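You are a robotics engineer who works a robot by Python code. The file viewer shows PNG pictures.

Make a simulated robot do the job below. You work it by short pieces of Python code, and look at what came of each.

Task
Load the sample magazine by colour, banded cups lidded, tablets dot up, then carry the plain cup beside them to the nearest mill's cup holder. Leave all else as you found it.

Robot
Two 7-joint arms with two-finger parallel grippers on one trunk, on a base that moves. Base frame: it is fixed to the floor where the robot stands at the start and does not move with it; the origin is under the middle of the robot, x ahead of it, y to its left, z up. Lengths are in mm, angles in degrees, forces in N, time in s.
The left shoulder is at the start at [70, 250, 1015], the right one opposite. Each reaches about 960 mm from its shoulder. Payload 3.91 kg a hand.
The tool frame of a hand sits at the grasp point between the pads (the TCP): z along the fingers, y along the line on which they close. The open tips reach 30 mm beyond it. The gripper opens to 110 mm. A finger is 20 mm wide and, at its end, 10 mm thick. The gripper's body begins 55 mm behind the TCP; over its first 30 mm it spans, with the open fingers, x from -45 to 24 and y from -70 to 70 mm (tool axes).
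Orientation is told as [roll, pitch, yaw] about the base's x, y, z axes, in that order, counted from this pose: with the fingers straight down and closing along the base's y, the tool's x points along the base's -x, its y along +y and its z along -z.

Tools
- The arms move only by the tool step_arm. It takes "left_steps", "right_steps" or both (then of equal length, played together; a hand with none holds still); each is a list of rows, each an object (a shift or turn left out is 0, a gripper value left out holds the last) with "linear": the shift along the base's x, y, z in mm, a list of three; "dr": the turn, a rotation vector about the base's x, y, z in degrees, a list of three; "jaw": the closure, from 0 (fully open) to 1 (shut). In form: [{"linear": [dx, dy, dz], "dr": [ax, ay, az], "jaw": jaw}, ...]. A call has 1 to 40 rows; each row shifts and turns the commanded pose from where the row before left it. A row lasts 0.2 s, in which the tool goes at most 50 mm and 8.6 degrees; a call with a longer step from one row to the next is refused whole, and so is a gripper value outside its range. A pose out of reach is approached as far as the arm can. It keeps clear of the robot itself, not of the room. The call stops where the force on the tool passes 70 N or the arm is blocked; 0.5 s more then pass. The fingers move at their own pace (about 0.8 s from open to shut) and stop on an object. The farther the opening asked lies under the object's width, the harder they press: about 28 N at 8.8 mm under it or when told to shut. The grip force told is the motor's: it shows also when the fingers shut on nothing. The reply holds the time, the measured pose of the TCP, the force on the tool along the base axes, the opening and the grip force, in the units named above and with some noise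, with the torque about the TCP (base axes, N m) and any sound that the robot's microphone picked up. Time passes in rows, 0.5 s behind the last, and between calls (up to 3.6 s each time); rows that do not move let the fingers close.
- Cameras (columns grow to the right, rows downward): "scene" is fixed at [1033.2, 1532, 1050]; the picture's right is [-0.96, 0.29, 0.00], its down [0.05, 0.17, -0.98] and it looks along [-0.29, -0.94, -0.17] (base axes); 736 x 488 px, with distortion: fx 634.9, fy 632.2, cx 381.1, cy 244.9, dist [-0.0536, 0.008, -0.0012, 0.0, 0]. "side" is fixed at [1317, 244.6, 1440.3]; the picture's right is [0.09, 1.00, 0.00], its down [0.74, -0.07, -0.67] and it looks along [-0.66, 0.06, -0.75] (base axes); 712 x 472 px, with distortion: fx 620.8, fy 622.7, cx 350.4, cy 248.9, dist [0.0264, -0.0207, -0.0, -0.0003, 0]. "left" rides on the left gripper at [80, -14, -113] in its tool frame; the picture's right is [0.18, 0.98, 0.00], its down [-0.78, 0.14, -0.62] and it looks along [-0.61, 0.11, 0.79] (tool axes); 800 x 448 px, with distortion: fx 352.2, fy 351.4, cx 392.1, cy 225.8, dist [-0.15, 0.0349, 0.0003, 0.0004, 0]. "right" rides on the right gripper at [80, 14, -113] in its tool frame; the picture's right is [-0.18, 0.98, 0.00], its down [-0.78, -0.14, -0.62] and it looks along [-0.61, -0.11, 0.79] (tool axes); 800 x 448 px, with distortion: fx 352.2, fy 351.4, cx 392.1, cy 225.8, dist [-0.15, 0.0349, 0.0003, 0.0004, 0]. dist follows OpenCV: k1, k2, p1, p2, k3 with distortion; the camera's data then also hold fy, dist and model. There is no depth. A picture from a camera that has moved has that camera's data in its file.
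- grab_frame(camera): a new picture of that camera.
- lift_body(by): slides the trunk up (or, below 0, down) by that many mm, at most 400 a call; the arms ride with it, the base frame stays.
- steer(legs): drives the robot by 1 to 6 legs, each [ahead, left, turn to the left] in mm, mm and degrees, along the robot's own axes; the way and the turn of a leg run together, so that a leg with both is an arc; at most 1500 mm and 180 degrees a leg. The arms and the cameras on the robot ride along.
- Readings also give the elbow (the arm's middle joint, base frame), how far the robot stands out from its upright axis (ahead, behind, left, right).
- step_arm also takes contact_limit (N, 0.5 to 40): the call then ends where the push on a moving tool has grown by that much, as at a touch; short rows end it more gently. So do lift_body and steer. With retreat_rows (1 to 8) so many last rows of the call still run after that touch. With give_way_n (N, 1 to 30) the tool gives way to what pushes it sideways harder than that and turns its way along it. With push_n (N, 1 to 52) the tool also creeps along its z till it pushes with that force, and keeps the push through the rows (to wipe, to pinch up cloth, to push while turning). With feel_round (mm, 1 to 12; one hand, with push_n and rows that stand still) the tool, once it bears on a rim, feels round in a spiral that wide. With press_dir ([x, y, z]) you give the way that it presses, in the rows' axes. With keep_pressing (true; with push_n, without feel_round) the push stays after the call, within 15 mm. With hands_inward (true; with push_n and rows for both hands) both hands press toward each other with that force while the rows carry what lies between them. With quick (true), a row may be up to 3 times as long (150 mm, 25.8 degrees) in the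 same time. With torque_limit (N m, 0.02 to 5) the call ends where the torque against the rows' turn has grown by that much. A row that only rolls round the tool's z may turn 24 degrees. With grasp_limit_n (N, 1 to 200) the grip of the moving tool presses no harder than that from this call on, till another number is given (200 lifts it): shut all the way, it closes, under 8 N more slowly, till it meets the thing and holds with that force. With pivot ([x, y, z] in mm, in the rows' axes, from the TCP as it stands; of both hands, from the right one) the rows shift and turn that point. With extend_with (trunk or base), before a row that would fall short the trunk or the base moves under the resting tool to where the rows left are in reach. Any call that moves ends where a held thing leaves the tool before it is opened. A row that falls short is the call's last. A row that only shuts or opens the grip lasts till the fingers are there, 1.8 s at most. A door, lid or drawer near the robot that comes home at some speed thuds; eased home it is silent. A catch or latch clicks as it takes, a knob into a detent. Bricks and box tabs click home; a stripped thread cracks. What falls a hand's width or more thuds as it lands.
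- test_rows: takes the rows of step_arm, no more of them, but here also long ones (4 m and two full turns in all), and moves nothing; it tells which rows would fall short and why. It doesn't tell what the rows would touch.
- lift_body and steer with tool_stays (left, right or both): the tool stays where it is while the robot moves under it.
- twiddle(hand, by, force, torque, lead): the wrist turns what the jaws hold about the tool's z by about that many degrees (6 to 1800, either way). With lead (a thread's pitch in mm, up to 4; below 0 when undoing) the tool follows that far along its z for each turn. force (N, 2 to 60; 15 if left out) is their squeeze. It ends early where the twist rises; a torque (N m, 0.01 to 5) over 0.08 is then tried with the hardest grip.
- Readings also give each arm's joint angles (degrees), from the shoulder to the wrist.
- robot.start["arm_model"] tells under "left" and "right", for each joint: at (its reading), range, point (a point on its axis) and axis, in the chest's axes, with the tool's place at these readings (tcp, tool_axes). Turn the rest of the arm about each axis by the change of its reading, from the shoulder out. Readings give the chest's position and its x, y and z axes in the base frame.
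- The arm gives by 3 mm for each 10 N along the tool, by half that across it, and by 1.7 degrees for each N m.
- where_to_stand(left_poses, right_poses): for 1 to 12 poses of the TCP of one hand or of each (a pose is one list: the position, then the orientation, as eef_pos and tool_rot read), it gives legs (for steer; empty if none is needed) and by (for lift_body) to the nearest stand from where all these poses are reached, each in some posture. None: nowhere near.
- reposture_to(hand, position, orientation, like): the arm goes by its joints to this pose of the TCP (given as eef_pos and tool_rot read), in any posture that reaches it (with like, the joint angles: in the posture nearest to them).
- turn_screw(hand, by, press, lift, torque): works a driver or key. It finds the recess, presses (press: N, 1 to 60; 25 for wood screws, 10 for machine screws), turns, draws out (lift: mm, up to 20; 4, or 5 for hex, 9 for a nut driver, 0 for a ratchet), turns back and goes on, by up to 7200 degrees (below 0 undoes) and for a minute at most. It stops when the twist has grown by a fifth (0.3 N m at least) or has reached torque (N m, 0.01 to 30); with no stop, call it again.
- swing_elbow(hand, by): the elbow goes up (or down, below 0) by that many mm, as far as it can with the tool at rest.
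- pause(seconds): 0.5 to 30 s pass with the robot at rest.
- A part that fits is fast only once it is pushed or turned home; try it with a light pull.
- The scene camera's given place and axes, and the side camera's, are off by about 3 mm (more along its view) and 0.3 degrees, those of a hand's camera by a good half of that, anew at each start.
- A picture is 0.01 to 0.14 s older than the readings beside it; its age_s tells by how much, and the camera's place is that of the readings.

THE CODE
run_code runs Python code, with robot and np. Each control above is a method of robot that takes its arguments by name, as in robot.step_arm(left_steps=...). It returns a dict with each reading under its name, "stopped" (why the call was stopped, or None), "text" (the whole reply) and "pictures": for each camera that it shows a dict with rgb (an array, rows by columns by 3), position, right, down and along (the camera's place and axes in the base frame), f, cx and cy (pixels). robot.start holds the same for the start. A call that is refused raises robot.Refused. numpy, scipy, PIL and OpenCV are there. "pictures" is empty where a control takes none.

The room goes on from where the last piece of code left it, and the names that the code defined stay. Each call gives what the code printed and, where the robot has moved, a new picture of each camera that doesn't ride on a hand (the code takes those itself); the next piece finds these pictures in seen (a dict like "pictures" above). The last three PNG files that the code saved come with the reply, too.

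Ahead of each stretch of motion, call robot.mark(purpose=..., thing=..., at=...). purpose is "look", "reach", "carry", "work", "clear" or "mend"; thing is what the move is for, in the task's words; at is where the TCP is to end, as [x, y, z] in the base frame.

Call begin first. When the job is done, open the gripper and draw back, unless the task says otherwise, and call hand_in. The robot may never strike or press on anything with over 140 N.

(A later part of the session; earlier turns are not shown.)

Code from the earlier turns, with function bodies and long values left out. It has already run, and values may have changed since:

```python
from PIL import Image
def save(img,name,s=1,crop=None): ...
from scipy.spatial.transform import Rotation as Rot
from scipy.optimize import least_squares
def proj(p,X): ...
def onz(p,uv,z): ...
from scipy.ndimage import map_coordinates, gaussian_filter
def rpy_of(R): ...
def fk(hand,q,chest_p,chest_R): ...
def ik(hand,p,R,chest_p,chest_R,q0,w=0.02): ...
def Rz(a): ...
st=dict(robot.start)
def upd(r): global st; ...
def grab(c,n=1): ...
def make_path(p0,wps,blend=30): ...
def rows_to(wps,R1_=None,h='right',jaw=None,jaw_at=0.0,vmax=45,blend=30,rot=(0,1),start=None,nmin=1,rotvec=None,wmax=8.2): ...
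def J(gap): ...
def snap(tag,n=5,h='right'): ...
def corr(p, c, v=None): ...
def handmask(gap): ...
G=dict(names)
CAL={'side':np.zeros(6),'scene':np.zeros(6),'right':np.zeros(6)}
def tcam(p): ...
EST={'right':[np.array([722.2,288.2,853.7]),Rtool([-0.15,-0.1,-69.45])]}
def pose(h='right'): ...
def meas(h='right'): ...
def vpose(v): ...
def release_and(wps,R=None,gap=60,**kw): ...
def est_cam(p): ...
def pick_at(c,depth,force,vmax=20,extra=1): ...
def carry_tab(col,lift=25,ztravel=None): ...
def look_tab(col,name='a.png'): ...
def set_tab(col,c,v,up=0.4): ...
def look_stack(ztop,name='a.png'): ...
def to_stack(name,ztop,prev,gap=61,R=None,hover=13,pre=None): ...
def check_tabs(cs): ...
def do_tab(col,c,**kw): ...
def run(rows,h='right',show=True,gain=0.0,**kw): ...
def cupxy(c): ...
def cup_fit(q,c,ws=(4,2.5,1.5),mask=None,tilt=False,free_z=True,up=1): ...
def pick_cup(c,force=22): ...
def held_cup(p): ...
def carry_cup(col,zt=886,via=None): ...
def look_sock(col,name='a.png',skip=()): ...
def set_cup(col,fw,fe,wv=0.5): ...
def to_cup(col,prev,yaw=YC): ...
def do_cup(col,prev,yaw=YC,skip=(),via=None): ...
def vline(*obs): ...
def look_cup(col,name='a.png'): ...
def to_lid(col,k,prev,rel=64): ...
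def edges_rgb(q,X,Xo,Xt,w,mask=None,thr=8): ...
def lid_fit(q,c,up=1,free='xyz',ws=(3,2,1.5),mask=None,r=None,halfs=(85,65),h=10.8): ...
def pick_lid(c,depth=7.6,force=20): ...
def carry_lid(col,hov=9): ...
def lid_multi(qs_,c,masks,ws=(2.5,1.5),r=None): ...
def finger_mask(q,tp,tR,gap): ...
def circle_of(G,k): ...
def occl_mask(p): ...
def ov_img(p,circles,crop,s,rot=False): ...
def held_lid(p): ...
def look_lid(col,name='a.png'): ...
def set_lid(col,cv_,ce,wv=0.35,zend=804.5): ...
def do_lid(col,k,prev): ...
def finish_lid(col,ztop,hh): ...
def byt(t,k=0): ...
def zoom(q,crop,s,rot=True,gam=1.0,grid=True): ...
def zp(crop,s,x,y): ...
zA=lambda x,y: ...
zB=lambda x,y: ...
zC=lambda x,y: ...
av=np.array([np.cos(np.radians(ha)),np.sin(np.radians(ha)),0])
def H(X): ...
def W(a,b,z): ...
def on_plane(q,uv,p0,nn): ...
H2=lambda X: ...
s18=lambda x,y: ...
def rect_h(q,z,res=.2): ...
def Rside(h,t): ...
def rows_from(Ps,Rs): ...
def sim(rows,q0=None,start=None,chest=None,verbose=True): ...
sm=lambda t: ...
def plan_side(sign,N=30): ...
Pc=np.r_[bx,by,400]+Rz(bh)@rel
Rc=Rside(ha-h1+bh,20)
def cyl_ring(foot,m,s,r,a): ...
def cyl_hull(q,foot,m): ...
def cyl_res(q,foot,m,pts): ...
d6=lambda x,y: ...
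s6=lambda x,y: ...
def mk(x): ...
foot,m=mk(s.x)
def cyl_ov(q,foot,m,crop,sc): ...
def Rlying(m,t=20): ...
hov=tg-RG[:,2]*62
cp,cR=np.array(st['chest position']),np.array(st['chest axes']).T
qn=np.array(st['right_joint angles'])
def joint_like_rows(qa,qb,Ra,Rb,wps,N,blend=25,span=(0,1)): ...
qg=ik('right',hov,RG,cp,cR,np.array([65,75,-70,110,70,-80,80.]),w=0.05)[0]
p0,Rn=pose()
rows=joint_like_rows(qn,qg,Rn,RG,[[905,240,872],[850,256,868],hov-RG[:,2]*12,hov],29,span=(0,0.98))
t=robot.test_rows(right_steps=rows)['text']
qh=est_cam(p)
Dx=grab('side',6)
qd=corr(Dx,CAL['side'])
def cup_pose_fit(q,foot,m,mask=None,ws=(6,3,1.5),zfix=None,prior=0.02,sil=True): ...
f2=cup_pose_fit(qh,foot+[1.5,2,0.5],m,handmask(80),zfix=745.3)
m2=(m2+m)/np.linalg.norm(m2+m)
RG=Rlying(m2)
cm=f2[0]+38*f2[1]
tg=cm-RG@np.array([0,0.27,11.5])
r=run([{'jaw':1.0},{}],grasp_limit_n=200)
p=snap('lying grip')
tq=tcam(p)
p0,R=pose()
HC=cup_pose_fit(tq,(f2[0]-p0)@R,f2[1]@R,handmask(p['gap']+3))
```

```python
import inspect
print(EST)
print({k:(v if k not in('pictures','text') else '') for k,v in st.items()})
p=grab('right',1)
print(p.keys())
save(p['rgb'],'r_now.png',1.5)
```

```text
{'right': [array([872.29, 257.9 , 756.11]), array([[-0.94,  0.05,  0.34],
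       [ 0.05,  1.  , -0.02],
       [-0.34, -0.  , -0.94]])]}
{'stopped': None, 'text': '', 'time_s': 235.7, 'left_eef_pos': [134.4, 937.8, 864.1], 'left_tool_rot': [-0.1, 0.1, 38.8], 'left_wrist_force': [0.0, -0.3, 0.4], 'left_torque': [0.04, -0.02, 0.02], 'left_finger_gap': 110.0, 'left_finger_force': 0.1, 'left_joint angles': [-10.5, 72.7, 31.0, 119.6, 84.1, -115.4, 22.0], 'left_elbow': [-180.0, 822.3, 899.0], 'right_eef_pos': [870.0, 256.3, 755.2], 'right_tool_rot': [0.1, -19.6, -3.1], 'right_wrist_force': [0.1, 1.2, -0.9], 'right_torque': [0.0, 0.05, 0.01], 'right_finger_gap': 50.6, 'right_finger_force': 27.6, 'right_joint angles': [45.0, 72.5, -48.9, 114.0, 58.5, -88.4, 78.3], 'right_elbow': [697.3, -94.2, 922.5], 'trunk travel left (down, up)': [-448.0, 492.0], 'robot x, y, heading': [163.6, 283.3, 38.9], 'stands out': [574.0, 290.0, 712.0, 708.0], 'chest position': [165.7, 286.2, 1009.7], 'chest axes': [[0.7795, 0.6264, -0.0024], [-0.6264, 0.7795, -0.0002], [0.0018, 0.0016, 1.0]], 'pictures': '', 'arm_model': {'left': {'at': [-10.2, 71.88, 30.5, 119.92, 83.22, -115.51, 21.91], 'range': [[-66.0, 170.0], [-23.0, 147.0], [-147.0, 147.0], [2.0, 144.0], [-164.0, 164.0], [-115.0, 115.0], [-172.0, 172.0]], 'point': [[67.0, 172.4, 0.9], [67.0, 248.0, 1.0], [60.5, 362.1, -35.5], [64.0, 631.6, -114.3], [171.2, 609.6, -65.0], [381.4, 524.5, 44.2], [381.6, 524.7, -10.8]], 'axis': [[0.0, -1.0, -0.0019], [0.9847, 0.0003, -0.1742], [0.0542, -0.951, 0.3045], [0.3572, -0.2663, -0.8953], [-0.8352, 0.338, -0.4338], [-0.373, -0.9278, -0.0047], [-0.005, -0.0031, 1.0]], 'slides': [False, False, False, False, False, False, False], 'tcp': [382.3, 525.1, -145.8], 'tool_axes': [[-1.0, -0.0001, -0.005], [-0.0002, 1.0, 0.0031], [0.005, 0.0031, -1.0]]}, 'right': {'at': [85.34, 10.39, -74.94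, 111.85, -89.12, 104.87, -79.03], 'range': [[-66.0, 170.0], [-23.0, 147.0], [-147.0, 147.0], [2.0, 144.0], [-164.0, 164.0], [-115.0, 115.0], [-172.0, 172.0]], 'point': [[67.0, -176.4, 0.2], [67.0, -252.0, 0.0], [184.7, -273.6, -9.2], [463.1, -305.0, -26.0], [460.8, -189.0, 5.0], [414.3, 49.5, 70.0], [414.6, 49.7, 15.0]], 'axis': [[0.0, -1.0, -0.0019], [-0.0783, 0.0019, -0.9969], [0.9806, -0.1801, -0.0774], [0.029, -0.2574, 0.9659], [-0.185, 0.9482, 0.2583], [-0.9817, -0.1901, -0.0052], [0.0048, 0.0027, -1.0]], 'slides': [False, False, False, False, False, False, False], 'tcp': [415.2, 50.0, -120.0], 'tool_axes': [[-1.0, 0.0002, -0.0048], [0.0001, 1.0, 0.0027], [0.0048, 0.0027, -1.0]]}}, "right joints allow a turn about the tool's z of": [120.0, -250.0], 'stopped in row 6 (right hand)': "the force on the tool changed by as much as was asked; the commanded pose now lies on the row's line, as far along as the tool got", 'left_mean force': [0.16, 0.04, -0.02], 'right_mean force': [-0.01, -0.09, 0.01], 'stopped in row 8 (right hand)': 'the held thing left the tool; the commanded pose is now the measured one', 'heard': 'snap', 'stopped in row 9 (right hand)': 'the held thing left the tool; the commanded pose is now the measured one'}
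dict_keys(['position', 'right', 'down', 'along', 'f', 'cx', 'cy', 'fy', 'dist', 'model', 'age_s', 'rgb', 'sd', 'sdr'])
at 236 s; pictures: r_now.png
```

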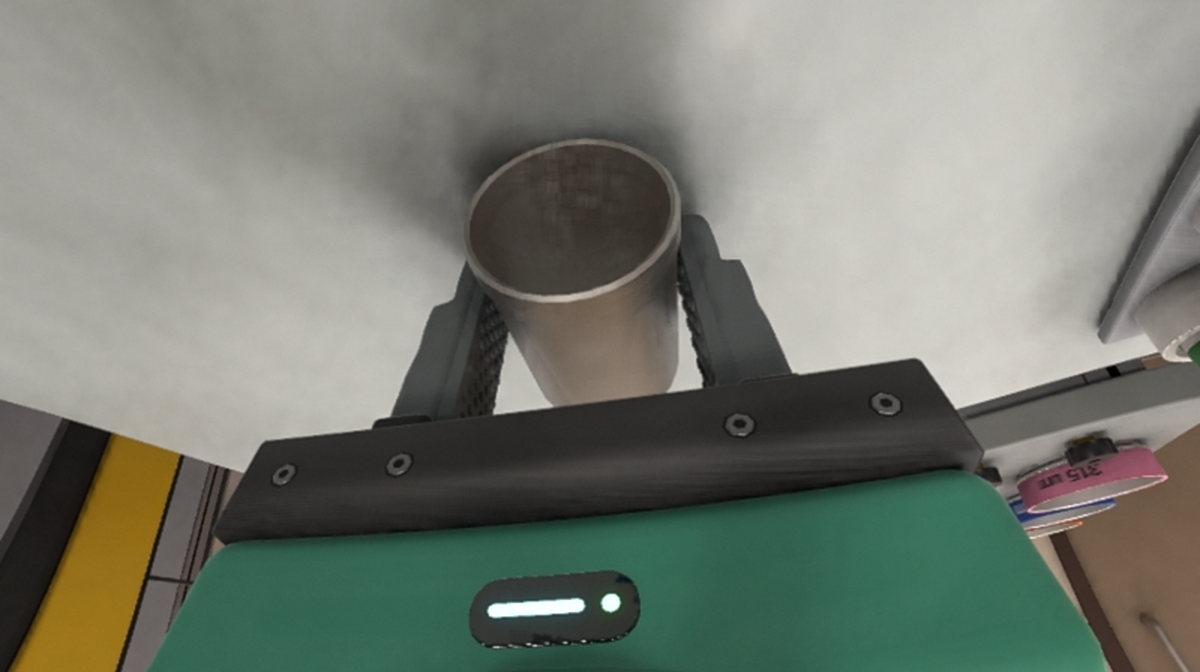

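```python
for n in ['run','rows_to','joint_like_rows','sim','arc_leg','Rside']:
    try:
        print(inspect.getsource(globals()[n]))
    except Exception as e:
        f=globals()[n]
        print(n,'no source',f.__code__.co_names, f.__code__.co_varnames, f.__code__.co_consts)
for c in ['scene','side']:
    p=grab(c,1); save(p['rgb'],c+'_now.png',1.5)
print(HC)
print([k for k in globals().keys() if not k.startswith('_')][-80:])
```

```text
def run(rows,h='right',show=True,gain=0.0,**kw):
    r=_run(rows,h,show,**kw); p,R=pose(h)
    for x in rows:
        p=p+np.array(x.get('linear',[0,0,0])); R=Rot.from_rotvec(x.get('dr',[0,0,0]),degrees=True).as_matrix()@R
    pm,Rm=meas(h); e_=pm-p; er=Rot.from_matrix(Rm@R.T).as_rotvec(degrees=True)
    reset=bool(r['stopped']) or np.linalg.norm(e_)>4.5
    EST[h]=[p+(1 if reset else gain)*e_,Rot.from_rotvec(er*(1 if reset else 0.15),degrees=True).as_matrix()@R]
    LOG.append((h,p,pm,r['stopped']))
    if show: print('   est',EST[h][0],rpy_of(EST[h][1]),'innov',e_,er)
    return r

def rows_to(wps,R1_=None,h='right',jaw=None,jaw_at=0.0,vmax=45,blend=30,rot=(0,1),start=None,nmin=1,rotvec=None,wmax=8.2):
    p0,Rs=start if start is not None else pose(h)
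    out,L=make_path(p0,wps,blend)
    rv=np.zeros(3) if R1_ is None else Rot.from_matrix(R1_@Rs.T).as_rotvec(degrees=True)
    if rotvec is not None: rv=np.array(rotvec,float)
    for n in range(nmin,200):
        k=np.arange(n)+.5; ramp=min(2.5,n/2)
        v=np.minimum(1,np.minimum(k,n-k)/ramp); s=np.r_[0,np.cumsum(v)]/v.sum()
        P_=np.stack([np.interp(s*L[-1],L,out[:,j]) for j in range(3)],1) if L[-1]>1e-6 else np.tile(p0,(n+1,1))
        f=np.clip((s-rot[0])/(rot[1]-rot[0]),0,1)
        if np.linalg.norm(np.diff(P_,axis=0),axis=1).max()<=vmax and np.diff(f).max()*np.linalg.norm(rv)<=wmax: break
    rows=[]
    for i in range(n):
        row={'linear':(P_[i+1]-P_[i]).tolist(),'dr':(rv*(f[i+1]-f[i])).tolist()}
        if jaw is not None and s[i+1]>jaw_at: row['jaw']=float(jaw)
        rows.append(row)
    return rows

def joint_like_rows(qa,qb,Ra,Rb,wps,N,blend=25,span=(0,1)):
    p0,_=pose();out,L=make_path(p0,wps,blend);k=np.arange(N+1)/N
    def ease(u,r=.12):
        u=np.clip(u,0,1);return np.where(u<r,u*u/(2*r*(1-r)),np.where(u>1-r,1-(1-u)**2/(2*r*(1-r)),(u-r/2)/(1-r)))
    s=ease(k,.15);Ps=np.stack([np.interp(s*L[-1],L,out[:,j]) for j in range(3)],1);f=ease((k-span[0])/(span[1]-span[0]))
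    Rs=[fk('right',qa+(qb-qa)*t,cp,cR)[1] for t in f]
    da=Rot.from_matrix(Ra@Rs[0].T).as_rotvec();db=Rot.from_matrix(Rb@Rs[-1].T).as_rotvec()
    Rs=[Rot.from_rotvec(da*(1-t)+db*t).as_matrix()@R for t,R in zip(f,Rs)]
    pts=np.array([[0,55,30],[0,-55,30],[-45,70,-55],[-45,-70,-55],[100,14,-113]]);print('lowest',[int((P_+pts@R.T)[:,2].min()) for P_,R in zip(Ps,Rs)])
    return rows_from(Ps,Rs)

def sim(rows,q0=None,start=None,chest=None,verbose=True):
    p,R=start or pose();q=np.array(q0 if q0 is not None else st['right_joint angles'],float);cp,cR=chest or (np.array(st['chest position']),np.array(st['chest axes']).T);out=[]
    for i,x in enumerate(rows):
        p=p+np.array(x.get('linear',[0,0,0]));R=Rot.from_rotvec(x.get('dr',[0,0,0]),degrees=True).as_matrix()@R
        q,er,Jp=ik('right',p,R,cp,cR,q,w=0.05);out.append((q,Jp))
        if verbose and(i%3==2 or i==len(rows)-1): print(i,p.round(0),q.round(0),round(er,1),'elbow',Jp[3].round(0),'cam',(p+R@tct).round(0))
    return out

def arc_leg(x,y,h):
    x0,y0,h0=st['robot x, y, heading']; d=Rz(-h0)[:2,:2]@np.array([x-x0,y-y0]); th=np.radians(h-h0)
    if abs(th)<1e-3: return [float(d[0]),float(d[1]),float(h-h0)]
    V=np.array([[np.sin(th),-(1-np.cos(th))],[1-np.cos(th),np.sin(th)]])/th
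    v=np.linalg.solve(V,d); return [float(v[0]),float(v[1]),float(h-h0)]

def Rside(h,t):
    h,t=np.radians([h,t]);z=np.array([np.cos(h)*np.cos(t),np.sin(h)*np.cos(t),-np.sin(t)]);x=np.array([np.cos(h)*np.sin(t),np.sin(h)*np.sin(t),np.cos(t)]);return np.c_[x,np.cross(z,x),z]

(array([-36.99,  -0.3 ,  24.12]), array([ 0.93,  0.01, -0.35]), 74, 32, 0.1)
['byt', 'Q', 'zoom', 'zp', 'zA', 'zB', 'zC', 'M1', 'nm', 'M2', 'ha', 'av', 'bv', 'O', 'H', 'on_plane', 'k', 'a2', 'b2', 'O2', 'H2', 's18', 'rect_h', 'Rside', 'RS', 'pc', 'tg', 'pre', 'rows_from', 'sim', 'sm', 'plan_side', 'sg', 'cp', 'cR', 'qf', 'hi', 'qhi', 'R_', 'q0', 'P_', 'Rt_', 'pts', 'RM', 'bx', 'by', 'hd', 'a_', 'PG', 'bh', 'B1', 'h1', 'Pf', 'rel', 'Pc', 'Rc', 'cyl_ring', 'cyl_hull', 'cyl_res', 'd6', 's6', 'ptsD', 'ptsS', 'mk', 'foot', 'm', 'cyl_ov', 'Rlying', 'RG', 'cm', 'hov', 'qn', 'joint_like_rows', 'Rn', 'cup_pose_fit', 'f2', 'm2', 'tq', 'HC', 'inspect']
at 236 s; pictures: scene_now.png, side_now.png
```

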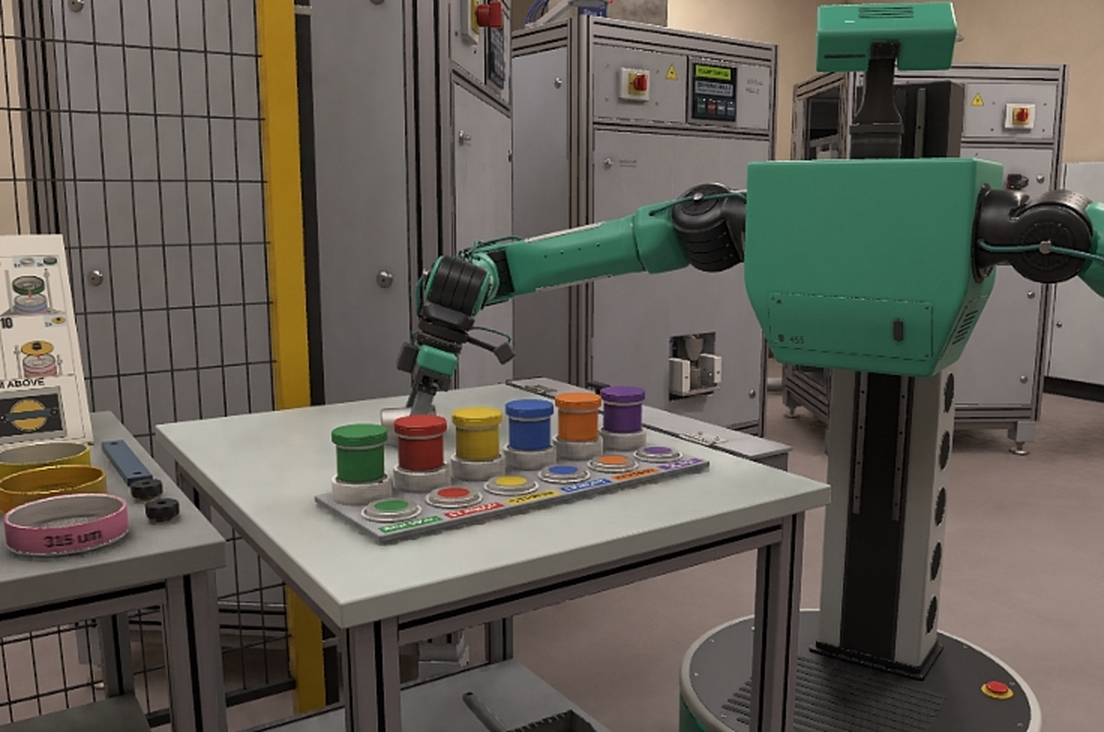

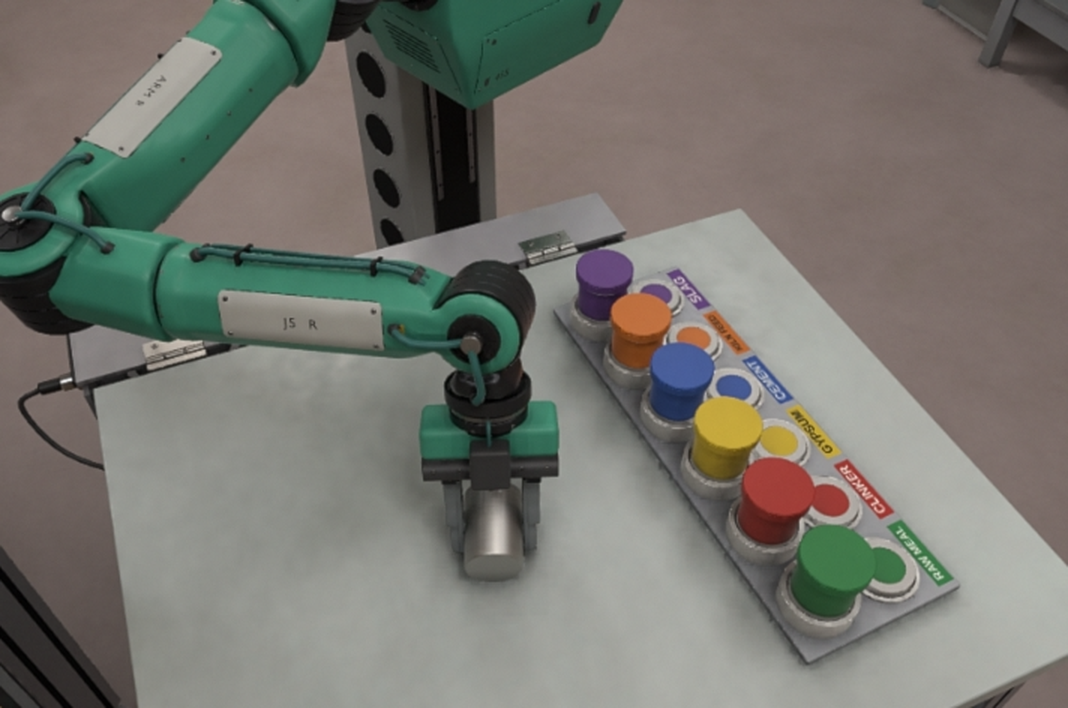

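```python
pm,Rm=meas()
EST['right']=[np.array([870.3,256.5,755.4]),EST['right'][1]]
robot.mark(purpose='carry',thing='plain cup',at=[892,178,855])
rows=[{'linear':[0,0,z]} for z in (1,2,3,4,5,5,4)]
r=run(rows)
print(r['right_wrist_force'],r['right_torque'],r['right_finger_gap'])
p=grab('right',3)
tq=tcam(p)
out=cup_pose_fit(tq,HC[0],HC[1],handmask(r['right_finger_gap']+3))
print(out)
save(p['rgb'],'r_now.png',1.5)
```

```text
t 238.1 stop None | right [870.6, 257.4, 779.1] [0.2, -19.5, -3.1] F [-0.8, -0.2, -1.8] gap 50.6 28.9 elbow [695.0, -95.3, 931.1] q [46.9, 72.7, -47.5, 114.5, 60.3, -91.0, 77.5]
   > right joints allow a turn about the tool's z of: [110.0, -250.0]
   est [870.3 256.5 779.4] [  0.02 -19.87  -2.89] innov [ 0.74  0.78 -0.46] [ 0.2   0.33 -0.15]
[-0.8, -0.2, -1.8] [0.0, 0.01, -0.04] 50.6
(array([-37.03,  -0.28,  24.17]), array([ 0.94,  0.01, -0.35]), 74, 32, 0.1)
at 238 s; pictures: scene, side, r_now.png
```

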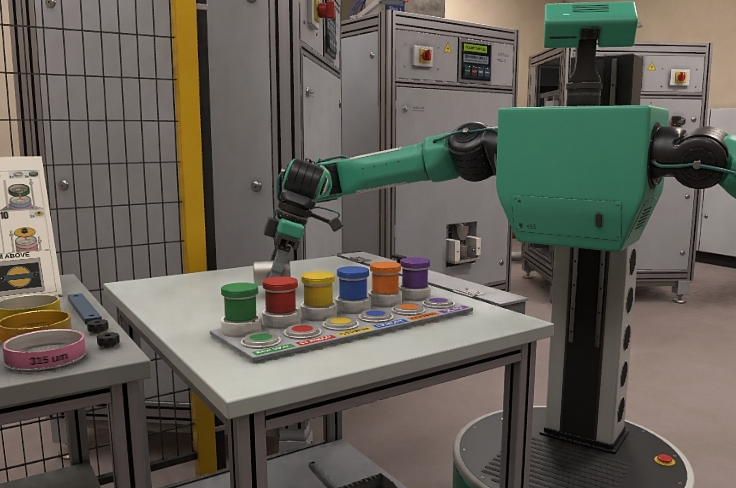

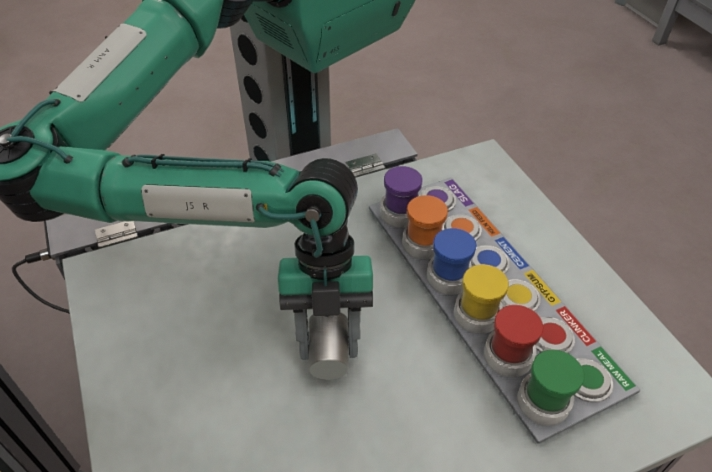

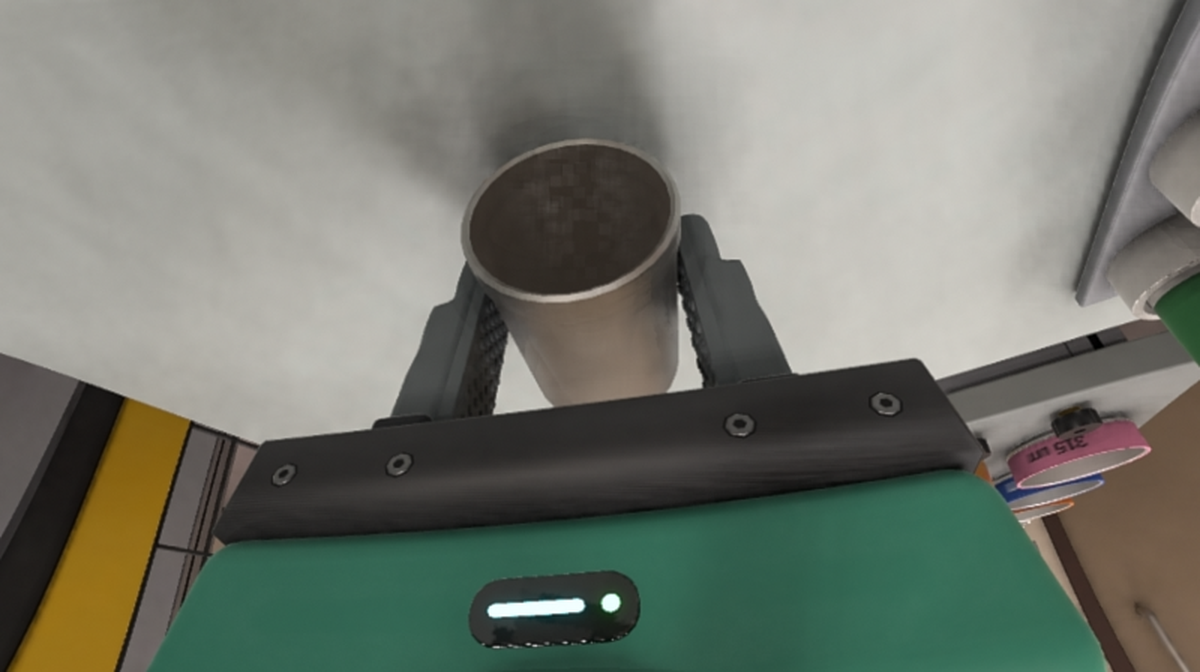

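```python
cp,cR=np.array(st['chest position']),np.array(st['chest axes']).T
print(Pc,rpy_of(Rc))
Rc=Rside(3.6,20.5)
qa=np.array(st['right_joint angles'],float)
qb,er,Jp=ik('right',np.array(Pc,float),Rc,cp,cR,np.array([55,88,-70,128,5,-70,-85.]),w=0.02)
print(qb.round(0),er,Jp.round(0))
p0,R0=pose()
wps=[np.array([872,245,850.]),np.array([880,200,870.]),np.array(Pc,float)]
for N in (28,30,32,34,36):
    rows=joint_like_rows(qa,qb,R0,Rc,wps,N,blend=30,span=(0.08,1))
    print(N,max(np.linalg.norm(x['dr']) for x in rows))
    if max(np.linalg.norm(x['dr']) for x in rows)<8.4: break
o=sim(rows)
t=robot.test_rows(right_steps=rows); print(t['text'])
```

```text
[892.09 178.02 855.  ] [   0.    70.  -176.4]
[ 54.  93. -72. 132.   7. -72. -81.] 0.000845730841962169 [[ 329.  191. 1010.]
 [ 376.  132. 1010.]
 [ 447.   35. 1014.]
 [ 627. -180. 1017.]
 [ 668.  -72.  984.]
 [ 714.  167.  922.]
 [ 766.  170.  902.]]
lowest [751, 751, 753, 757, 761, 764, 767, 770, 772, 774, 776, 779, 781, 784, 787, 791, 794, 798, 802, 807, 812, 817, 822, 822, 823, 826, 829, 831, 832]
28 8.511286268152853
lowest [751, 751, 753, 756, 760, 763, 766, 769, 771, 773, 775, 777, 779, 782, 784, 787, 790, 794, 797, 801, 805, 810, 814, 819, 822, 823, 824, 826, 829, 831, 832]
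30 7.945651456096176
2 [870. 256. 785.] [ 48.  72. -48. 115.  60. -92.  77.] 0.0 elbow [697. -93. 927.] cam [757. 275. 864.]
5 [871. 253. 800.] [ 49.  73. -49. 117.  57. -93.  65.] 0.0 elbow [697. -96. 934.] cam [750. 255. 869.]
8 [871. 250. 817.] [ 52.  74. -52. 120.  50. -94.  46.] 0.0 elbow [ 696. -100.  943.] cam [747. 225. 875.]
11 [872. 247. 833.] [ 54.  76. -54. 124.  45. -94.  26.] 0.0 elbow [ 693. -105.  951.] cam [755. 196. 889.]
14 [873. 239. 848.] [ 56.  78. -57. 126.  39. -93.   6.] 0.0 elbow [ 687. -115.  962.] cam [769. 171. 910.]
17 [875. 226. 858.] [ 56.  81. -60. 129.  33. -90. -15.] 0.0 elbow [ 676. -131.  974.] cam [785. 151. 933.]
20 [879. 211. 864.] [ 56.  85. -62. 131.  26. -85. -35.] 0.0 elbow [ 661. -149.  988.] cam [800. 140. 955.]
23 [884. 195. 864.] [ 54.  89. -65. 132.  19. -80. -55.] 0.0 elbow [ 645. -165. 1002.] cam [811. 140. 970.]
26 [890. 182. 858.] [ 51.  92. -67. 132.  11. -74. -73.] 0.0 elbow [ 632. -177. 1014.] cam [816. 151. 972.]
29 [892. 178. 855.] [ 50.  93. -68. 132.   7. -72. -81.] 0.0 elbow [ 627. -180. 1018.] cam [815. 159. 970.]
every row is in reach
at 238 s; pictures: scene, side
```

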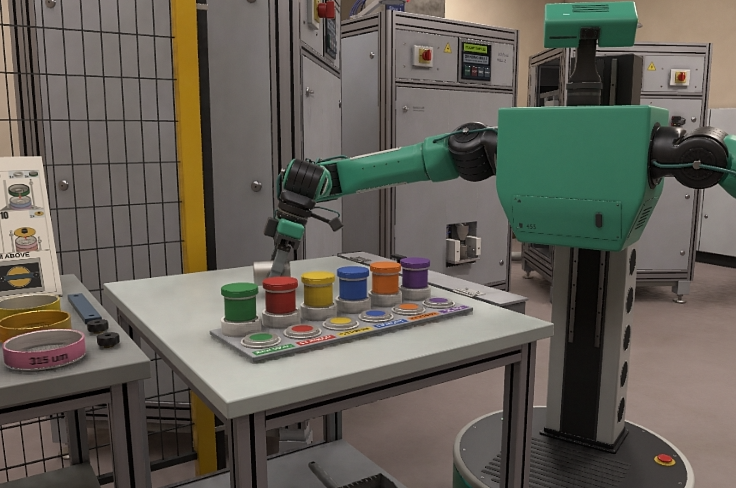

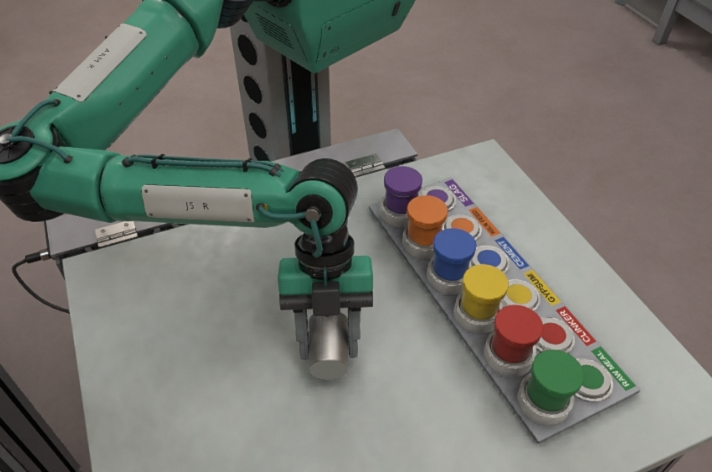

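```python
sd=corr(seen['side'],CAL['side'])
lidpx=[(402,176),(427,210),(455,245),(485,282),(518,325),(557,371)]
L6=np.array([onz(sd,u,806) if False else onz(sd,np.array(u,float),806) for u in lidpx]) if len(inspect.signature(onz).parameters)==3 else np.array([onz(sd,u[0],u[1],806) for u in lidpx])
print(L6.round(0))
hp=np.array([[0,36,30],[0,-36,30],[-45,70,-55],[-45,-70,-55],[24,70,-55],[24,-70,-55],[-45,70,-100],[-45,-70,-100],[100,34,-113],[100,-6,-113],[-45,0,48],[-28,25,48],[-28,-25,48],[40,0,22]],float)
p,R=pose();mind=1e9
for x in rows:
    p=p+np.array(x['linear']);R=Rot.from_rotvec(x['dr'],degrees=True).as_matrix()@R
    P_=p+hp@R.T
    d=np.hypot(np.maximum(np.linalg.norm(P_[:,None,:2]-L6[None,:,:2],axis=2)-30,0),np.maximum(P_[:,None,2]-806,0))
    mind=min(mind,d.min())
print('clear',mind)
if mind>40:
    r=run(rows)
    p=grab('right',3); tq=tcam(p)
    print(cup_pose_fit(tq,HC[0],HC[1],handmask(r['right_finger_gap']+3)))
    save(p['rgb'],'r_now.png',1.5)
```

```text
[[611. 388. 806.]
 [688. 414. 806.]
 [758. 440. 806.]
 [826. 466. 806.]
 [896. 490. 806.]
 [963. 517. 806.]]
clear 105.54025117880188
t 244.7 stop None | right [895.4, 178.1, 856.4] [0.0, 69.6, -176.4] F [-1.2, -0.8, -1.7] gap 50.6 28.1 elbow [622.9, -177.6, 1026.7] q [45.9, 93.8, -64.6, 131.5, 6.0, -70.8, -79.8]
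   > right joints allow a turn about the tool's z of: [250.0, -90.0]
   est [892.09 178.02 855.  ] [  51.49   86.6  -124.86] innov [2.34 0.35 1.07] [ 0.83  9.94 -0.22]
(array([-37.25,  -0.2 ,  24.14]), array([ 0.94,  0.01, -0.35]), 75, 32, 0.11)
at 245 s; pictures: scene, side, r_now.png
```

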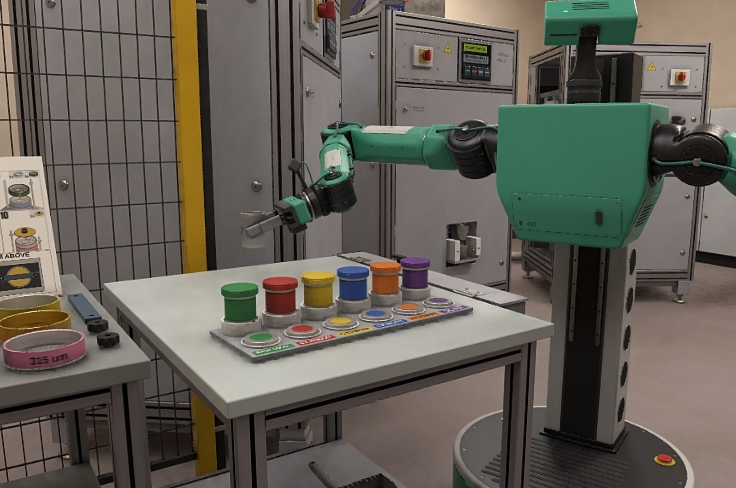

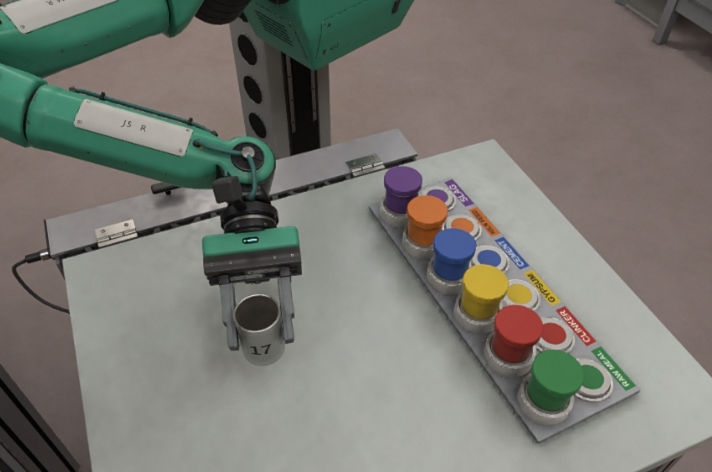

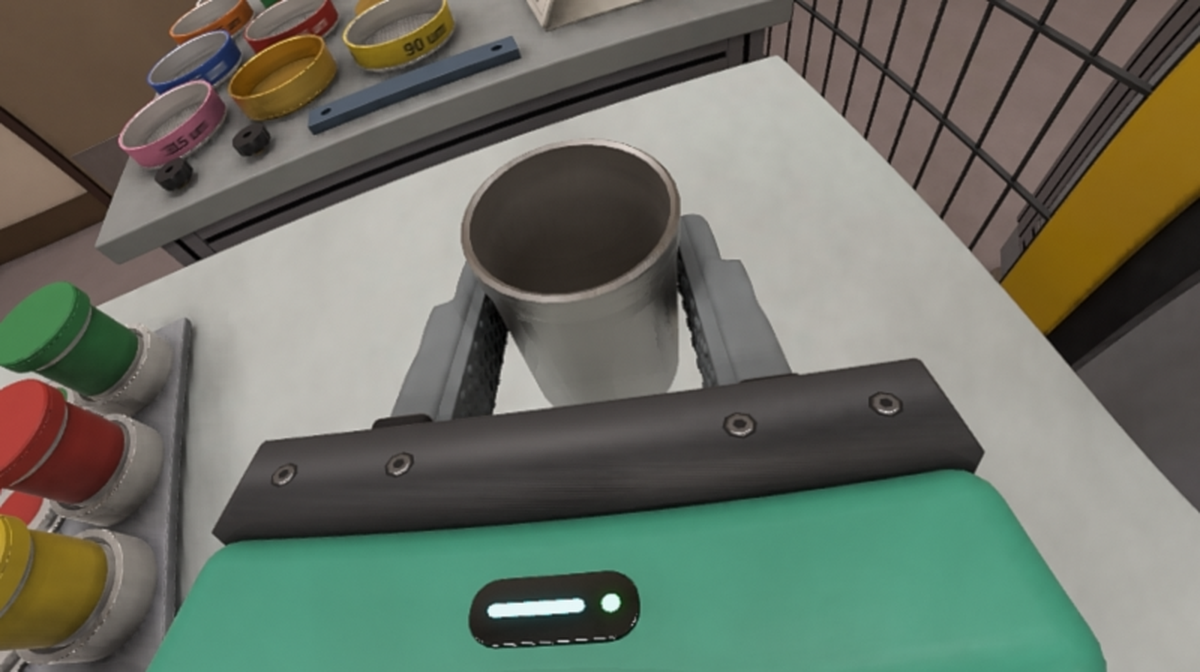

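```python
import types,builtins,dis
used={}
def names(co):
    s=set(i.argval for i in dis.get_instructions(co) if i.opname=='LOAD_GLOBAL')
    for c_ in co.co_consts:
        if isinstance(c_,types.CodeType): s|=names(c_)
    return s
for n_,f_ in list(globals().items()):
    if isinstance(f_,types.FunctionType) and f_.__globals__ is globals():
        for g_ in names(f_.__code__):
            if g_ in globals() and not isinstance(globals()[g_],(types.FunctionType,types.ModuleType,type)):
                used.setdefault(g_,[]).append(n_)
for g_,v_ in used.items(): print(g_,v_[:8])
```

```text
robot ['grab', '_run', 'meas', 'carry_tab', 'to_stack', 'carry_cup', 'to_cup', 'to_lid']
R0 ['Rtool', 'rpy_of']
AM ['fk', 'ik']
st ['upd', 'arc_leg', 'snap', 'meas', 'sim']
EST ['pose', 'run']
LOG ['run']
OBS ['snap', 'toolcam', 'byt']
Rct ['toolpose', 'toolcam']
tct ['toolpose', 'toolcam', 'sim']
cols ['circle_of', 'carry_tab', 'look_tab', 'set_tab', 'do_tab', 'check_tabs', 'carry_cup', 'look_sock']
RIM ['circle_of', 'carry_lid', 'look_lid', 'set_lid', 'do_lid', 'finish_lid']
CAL ['vcam', 'bundle', 'f', 'ff', 'hcam', 'tcam', 'held_mask', 'localize']
full ['collect', 'fit_circle', 'held_mask', 'tilt_fit', 'disc_fit', 'multi_dot', 'cup_fit']
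G ['collect', 'bundle', 'f', 'show', 'dot_in_world', 'localize', 'dot_in_tool', 'disc_fit']
FING ['bundle', 'f']
VIEWS ['bundle', 'f', 'localize']
FING_all ['ff']
av ['W', 'H', 'rect_h']
O ['W', 'H', 'rect_h']
bv ['W', 'H', 'rect_h']
magk ['three', 'look_tab', 'look_sock']
RT ['pick_at', 'carry_tab', 'set_tab', 'to_stack']
n ['look_tab', 'check_tabs', 'look_sock', 'look_lid']
e ['look_tab', 'check_tabs', 'look_sock', 'look_lid', 'set_lid']
ZT ['set_tab', 'check_tabs']
sxy ['to_stack', 'look_stack', 'to_lid', 'do_lid', 'finish_lid']
ZC ['look_cup', 'pick_cup', 'to_cup']
HOV ['carry_cup']
RC ['carry_cup', 'to_lid', 'carry_lid']
ZP ['set_cup']
RL ['lid_fit', 'lid_multi', 'look_lid', 'do_lid', 'finish_lid']
ZR ['carry_lid', 'look_lid']
LIDDED ['look_lid']
SNAP ['do_lid', 'finish_lid']
b2 ['H2']
O2 ['H2']
a2 ['H2']
pre ['plan_side']
cp ['joint_like_rows']
cR ['joint_like_rows']
at 245 s; pictures: none, as the robot has not moved
```

```python
R0=np.diag([-1.,1,-1])
print('e',e)
EST['right']=[np.array([892.1,178.0,855.0])+np.array([1.5,0.2,0.7]),Rc.copy()]
print(meas()[0],rpy_of(meas()[1]))
def seg_d(P,A,B):
    P,A,B=[np.array(v,float) for v in (P,A,B)];u=np.clip((P-A)@(B-A)/((B-A)@(B-A)),0,1);return np.linalg.norm(P-A-u*(B-A))
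def leg_between(a,b):
    d=Rz(-a[2])[:2,:2]@(np.array(b[:2],float)-np.array(a[:2],float));th=np.radians(b[2]-a[2])
    if abs(th)<1e-3: return [d[0],d[1],0.]
    V=np.array([[np.sin(th),-(1-np.cos(th))],[1-np.cos(th),np.sin(th)]])/th
    v=np.linalg.solve(V,d);return [float(v[0]),float(v[1]),float(b[2]-a[2])]
def drive_path(s0,legs,N=40):
    s=np.array(s0,float);out=[s.copy()]
    for lg in legs:
        for i in range(N):
            s[:2]+=Rz(s[2]+lg[2]/N/2)[:2,:2]@np.array(lg[:2])/N;s[2]+=lg[2]/N;out.append(s.copy())
    return np.array(out)
S0=np.array(st['robot x, y, heading'])
torel=lambda P:Rz(-S0[2])[:2,:2]@(np.array(P[:2])-S0[:2])
relp={'cup':torel(np.array(st['right_eef_pos'])+Rc[:,2]*12),'wrist':torel([714,167]),'elbowR':torel(st['right_elbow']),'Lhand':torel(st['left_eef_pos']),'base':np.zeros(2)}
mc=np.array([742,-296.]);mdir=np.array([np.cos(np.radians(-110.3)),np.sin(np.radians(-110.3))])
millsegs=[(mc-30*av[:2],mc-30*av[:2]+mdir*800),(mc,mc+av[:2]*700),((995,-124),(995+av[0]*700,-124+av[1]*700))]
tn=np.array([-0.956,-0.295])
tabsegs=[((431,593),(655,-133)),(np.array([490,400])+95*tn,np.array([655,-133])+95*tn)]
def clear(legs):
    Pth=drive_path(S0,legs);res={}
    for k_,v_ in relp.items():
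        X=[s[:2]+Rz(s[2])[:2,:2]@v_ for s in Pth]
        segs=millsegs+(tabsegs if k_=='base' else [])
        res[k_]=round(min(seg_d(x_,*sg_) for x_ in X for sg_ in segs))
    return res,Pth[-1].round(1)
S1=[-249,-283,15]
print('single',clear([leg_between(S0,S1)]))
for via in ([-150,40,32],[-120,60,32],[-100,80,32],[-100,50,28],[-130,60,28],[-150,40,25],[-170,0,25]):
    lg=[leg_between(S0,via),leg_between(via,S1)]
    print(via,np.round(lg),clear(lg))
```

```text
e [0.94 0.35]
[894.44 178.37 856.07] [  -0.09   69.56 -176.44]
single ({'cup': 23, 'wrist': 200, 'elbowR': 133, 'Lhand': 949, 'base': 251}, array([-249., -283.,   15.]))
[-150, 40, 32] [[-397.  -16.   -7.]
 [-220. -258.  -17.]] ({'cup': 152, 'wrist': 325, 'elbowR': 141, 'Lhand': 949, 'base': 251}, array([-249., -283.,   15.]))
[-120, 60, 32] [[-361.  -17.   -7.]
 [-256. -264.  -17.]] ({'cup': 140, 'wrist': 322, 'elbowR': 141, 'Lhand': 949, 'base': 251}, array([-249., -283.,   15.]))
[-100, 80, 32] [[-333.  -13.   -7.]
 [-282. -274.  -17.]] ({'cup': 131, 'wrist': 321, 'elbowR': 141, 'Lhand': 949, 'base': 251}, array([-249., -283.,   15.]))
[-100, 50, 28] [[-349.  -49.  -11.]
 [-261. -256.  -13.]] ({'cup': 128, 'wrist': 291, 'elbowR': 140, 'Lhand': 949, 'base': 251}, array([-249., -283.,   15.]))
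[-130, 60, 28] [[-369.  -25.  -11.]
 [-237. -276.  -13.]] ({'cup': 150, 'wrist': 311, 'elbowR': 141, 'Lhand': 949, 'base': 251}, array([-249., -283.,   15.]))
[-150, 40, 25] [[-396.  -41.  -14.]
 [-204. -270.  -10.]] ({'cup': 149, 'wrist': 299, 'elbowR': 141, 'Lhand': 949, 'base': 251}, array([-249., -283.,   15.]))
[-170, 0, 25] [[-434.  -64.  -14.]
 [-171. -239.  -10.]] ({'cup': 137, 'wrist': 289, 'elbowR': 140, 'Lhand': 949, 'base': 251}, array([-249., -283.,   15.]))
at 245 s; pictures: none, as the robot has not moved
```

```python
n=np.array([-e[1],e[0]])
via=[-150,40,32]
lg=[leg_between(S0,via),leg_between(via,S1)]
robot.mark(purpose='carry',thing="plain cup to the nearest mill's cup holder",at=[float(v) for v in W(-130,0,855)])
r=upd(robot.steer(legs=[[float(v) for v in l_] for l_ in lg]))
print(st['stopped'],st['robot x, y, heading'],st['right_eef_pos'],st['right_tool_rot'],st['right_finger_gap'],st['left_eef_pos'],st['trunk travel left (down, up)'])
EST['right']=list(meas())
print(H(EST['right'][0]))
p=grab('right',3); tq=tcam(p)
print(cup_pose_fit(tq,HC[0],HC[1],handmask(st['right_finger_gap']+3)))
save(p['rgb'],'r_now.png',1.5)
```

```text
None [-249.4, -285.9, 14.7] [368.8, -681.7, 854.6] [-0.3, 69.5, 159.4] 50.6 [-13.5, 321.2, 865.5] [-449.0, 491.0]
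[-132.49   -9.29  855.22]
(array([-37.12,  -0.34,  24.3 ]), array([ 0.94,  0.01, -0.35]), 74, 22, 0.19)
at 249 s; pictures: scene, side, r_now.png
```

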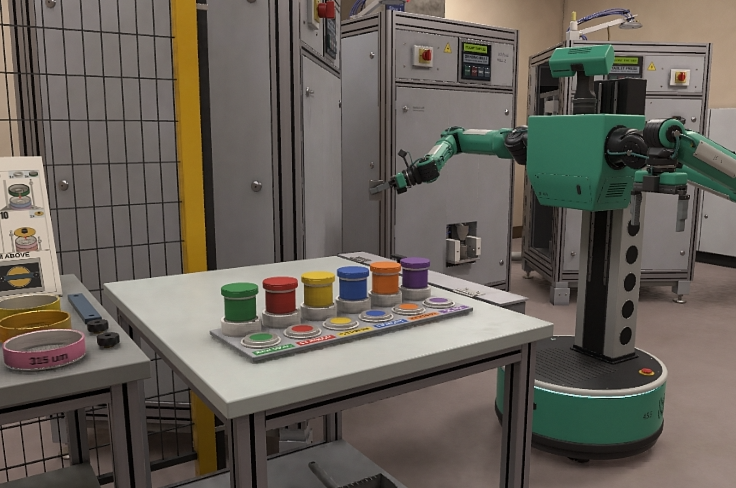

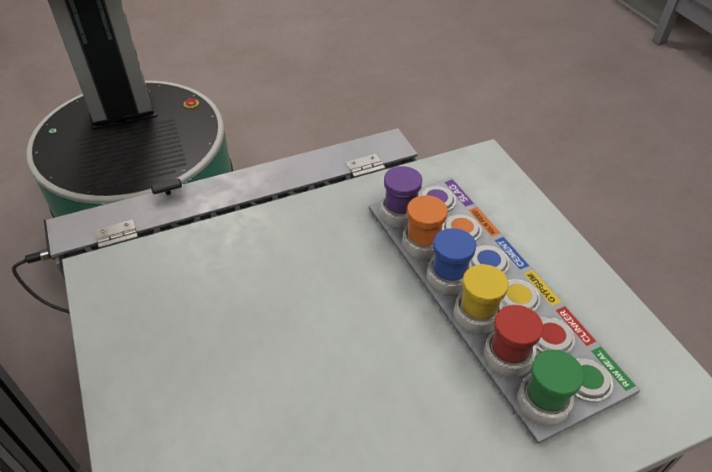

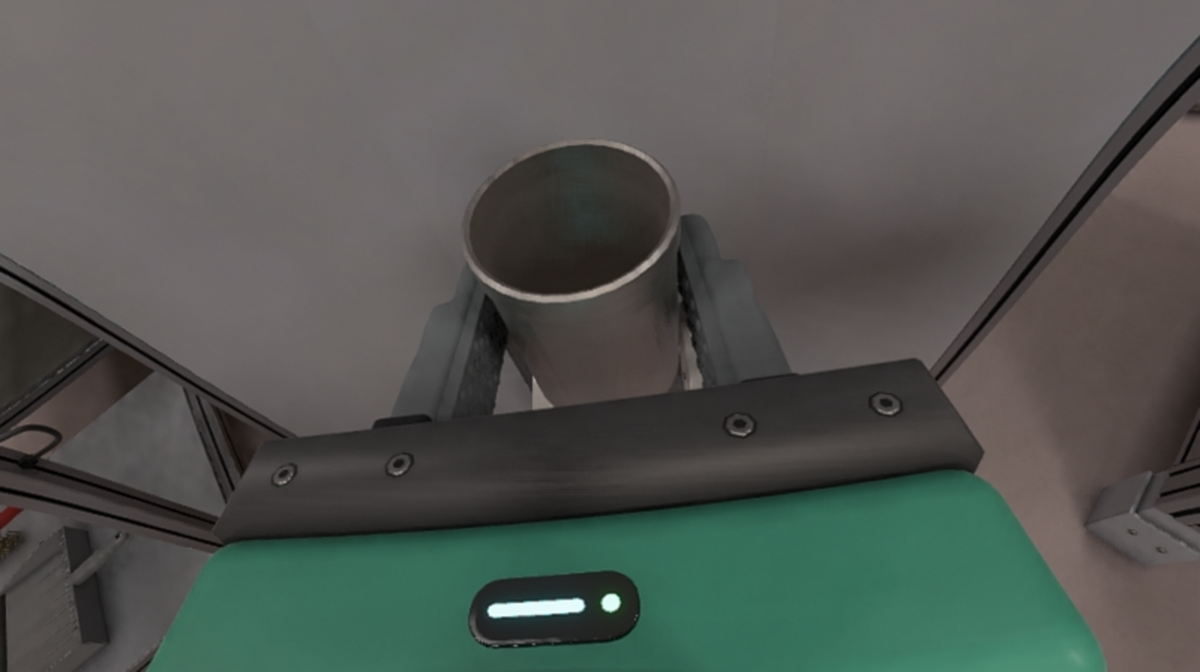

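```python
robot.mark(purpose='carry',thing="plain cup to the nearest mill's cup holder",at=[float(v) for v in W(-130,-9,455)])
r=upd(robot.lift_body(by=-400))
print(st['stopped'],st['robot x, y, heading'],st['right_eef_pos'],st['right_tool_rot'],st['right_finger_gap'],st['left_eef_pos'],st['trunk travel left (down, up)'],st['right_joint angles'],st['right_elbow'])
EST['right']=list(meas())
print(H(EST['right'][0]))
pA=grab('right',8); tq=tcam(pA)
print(cup_pose_fit(tq,HC[0],HC[1],handmask(st['right_finger_gap']+3)))
save(pA['rgb'],'r_now.png',1.5)
sA=corr(grab('scene',10),CAL['scene'])
save(sA['rgb'],'s_zoom.png',6,(360,170,520,290))
```

```text
None [-249.4, -285.8, 14.7] [369.3, -681.7, 455.7] [-0.2, 69.5, 159.5] 50.6 [-12.6, 323.1, 465.2] [-49.0, 891.0] [45.6, 93.9, -64.2, 131.7, 6.1, -70.8, -79.9] [-22.6, -895.0, 627.6]
[-132.93   -9.13  456.15]
(array([-37.17,   0.01,  25.05]), array([ 0.93,  0.01, -0.36]), 75, 15, 0.12)
at 255 s; pictures: scene, side, r_now.png, s_zoom.png
```

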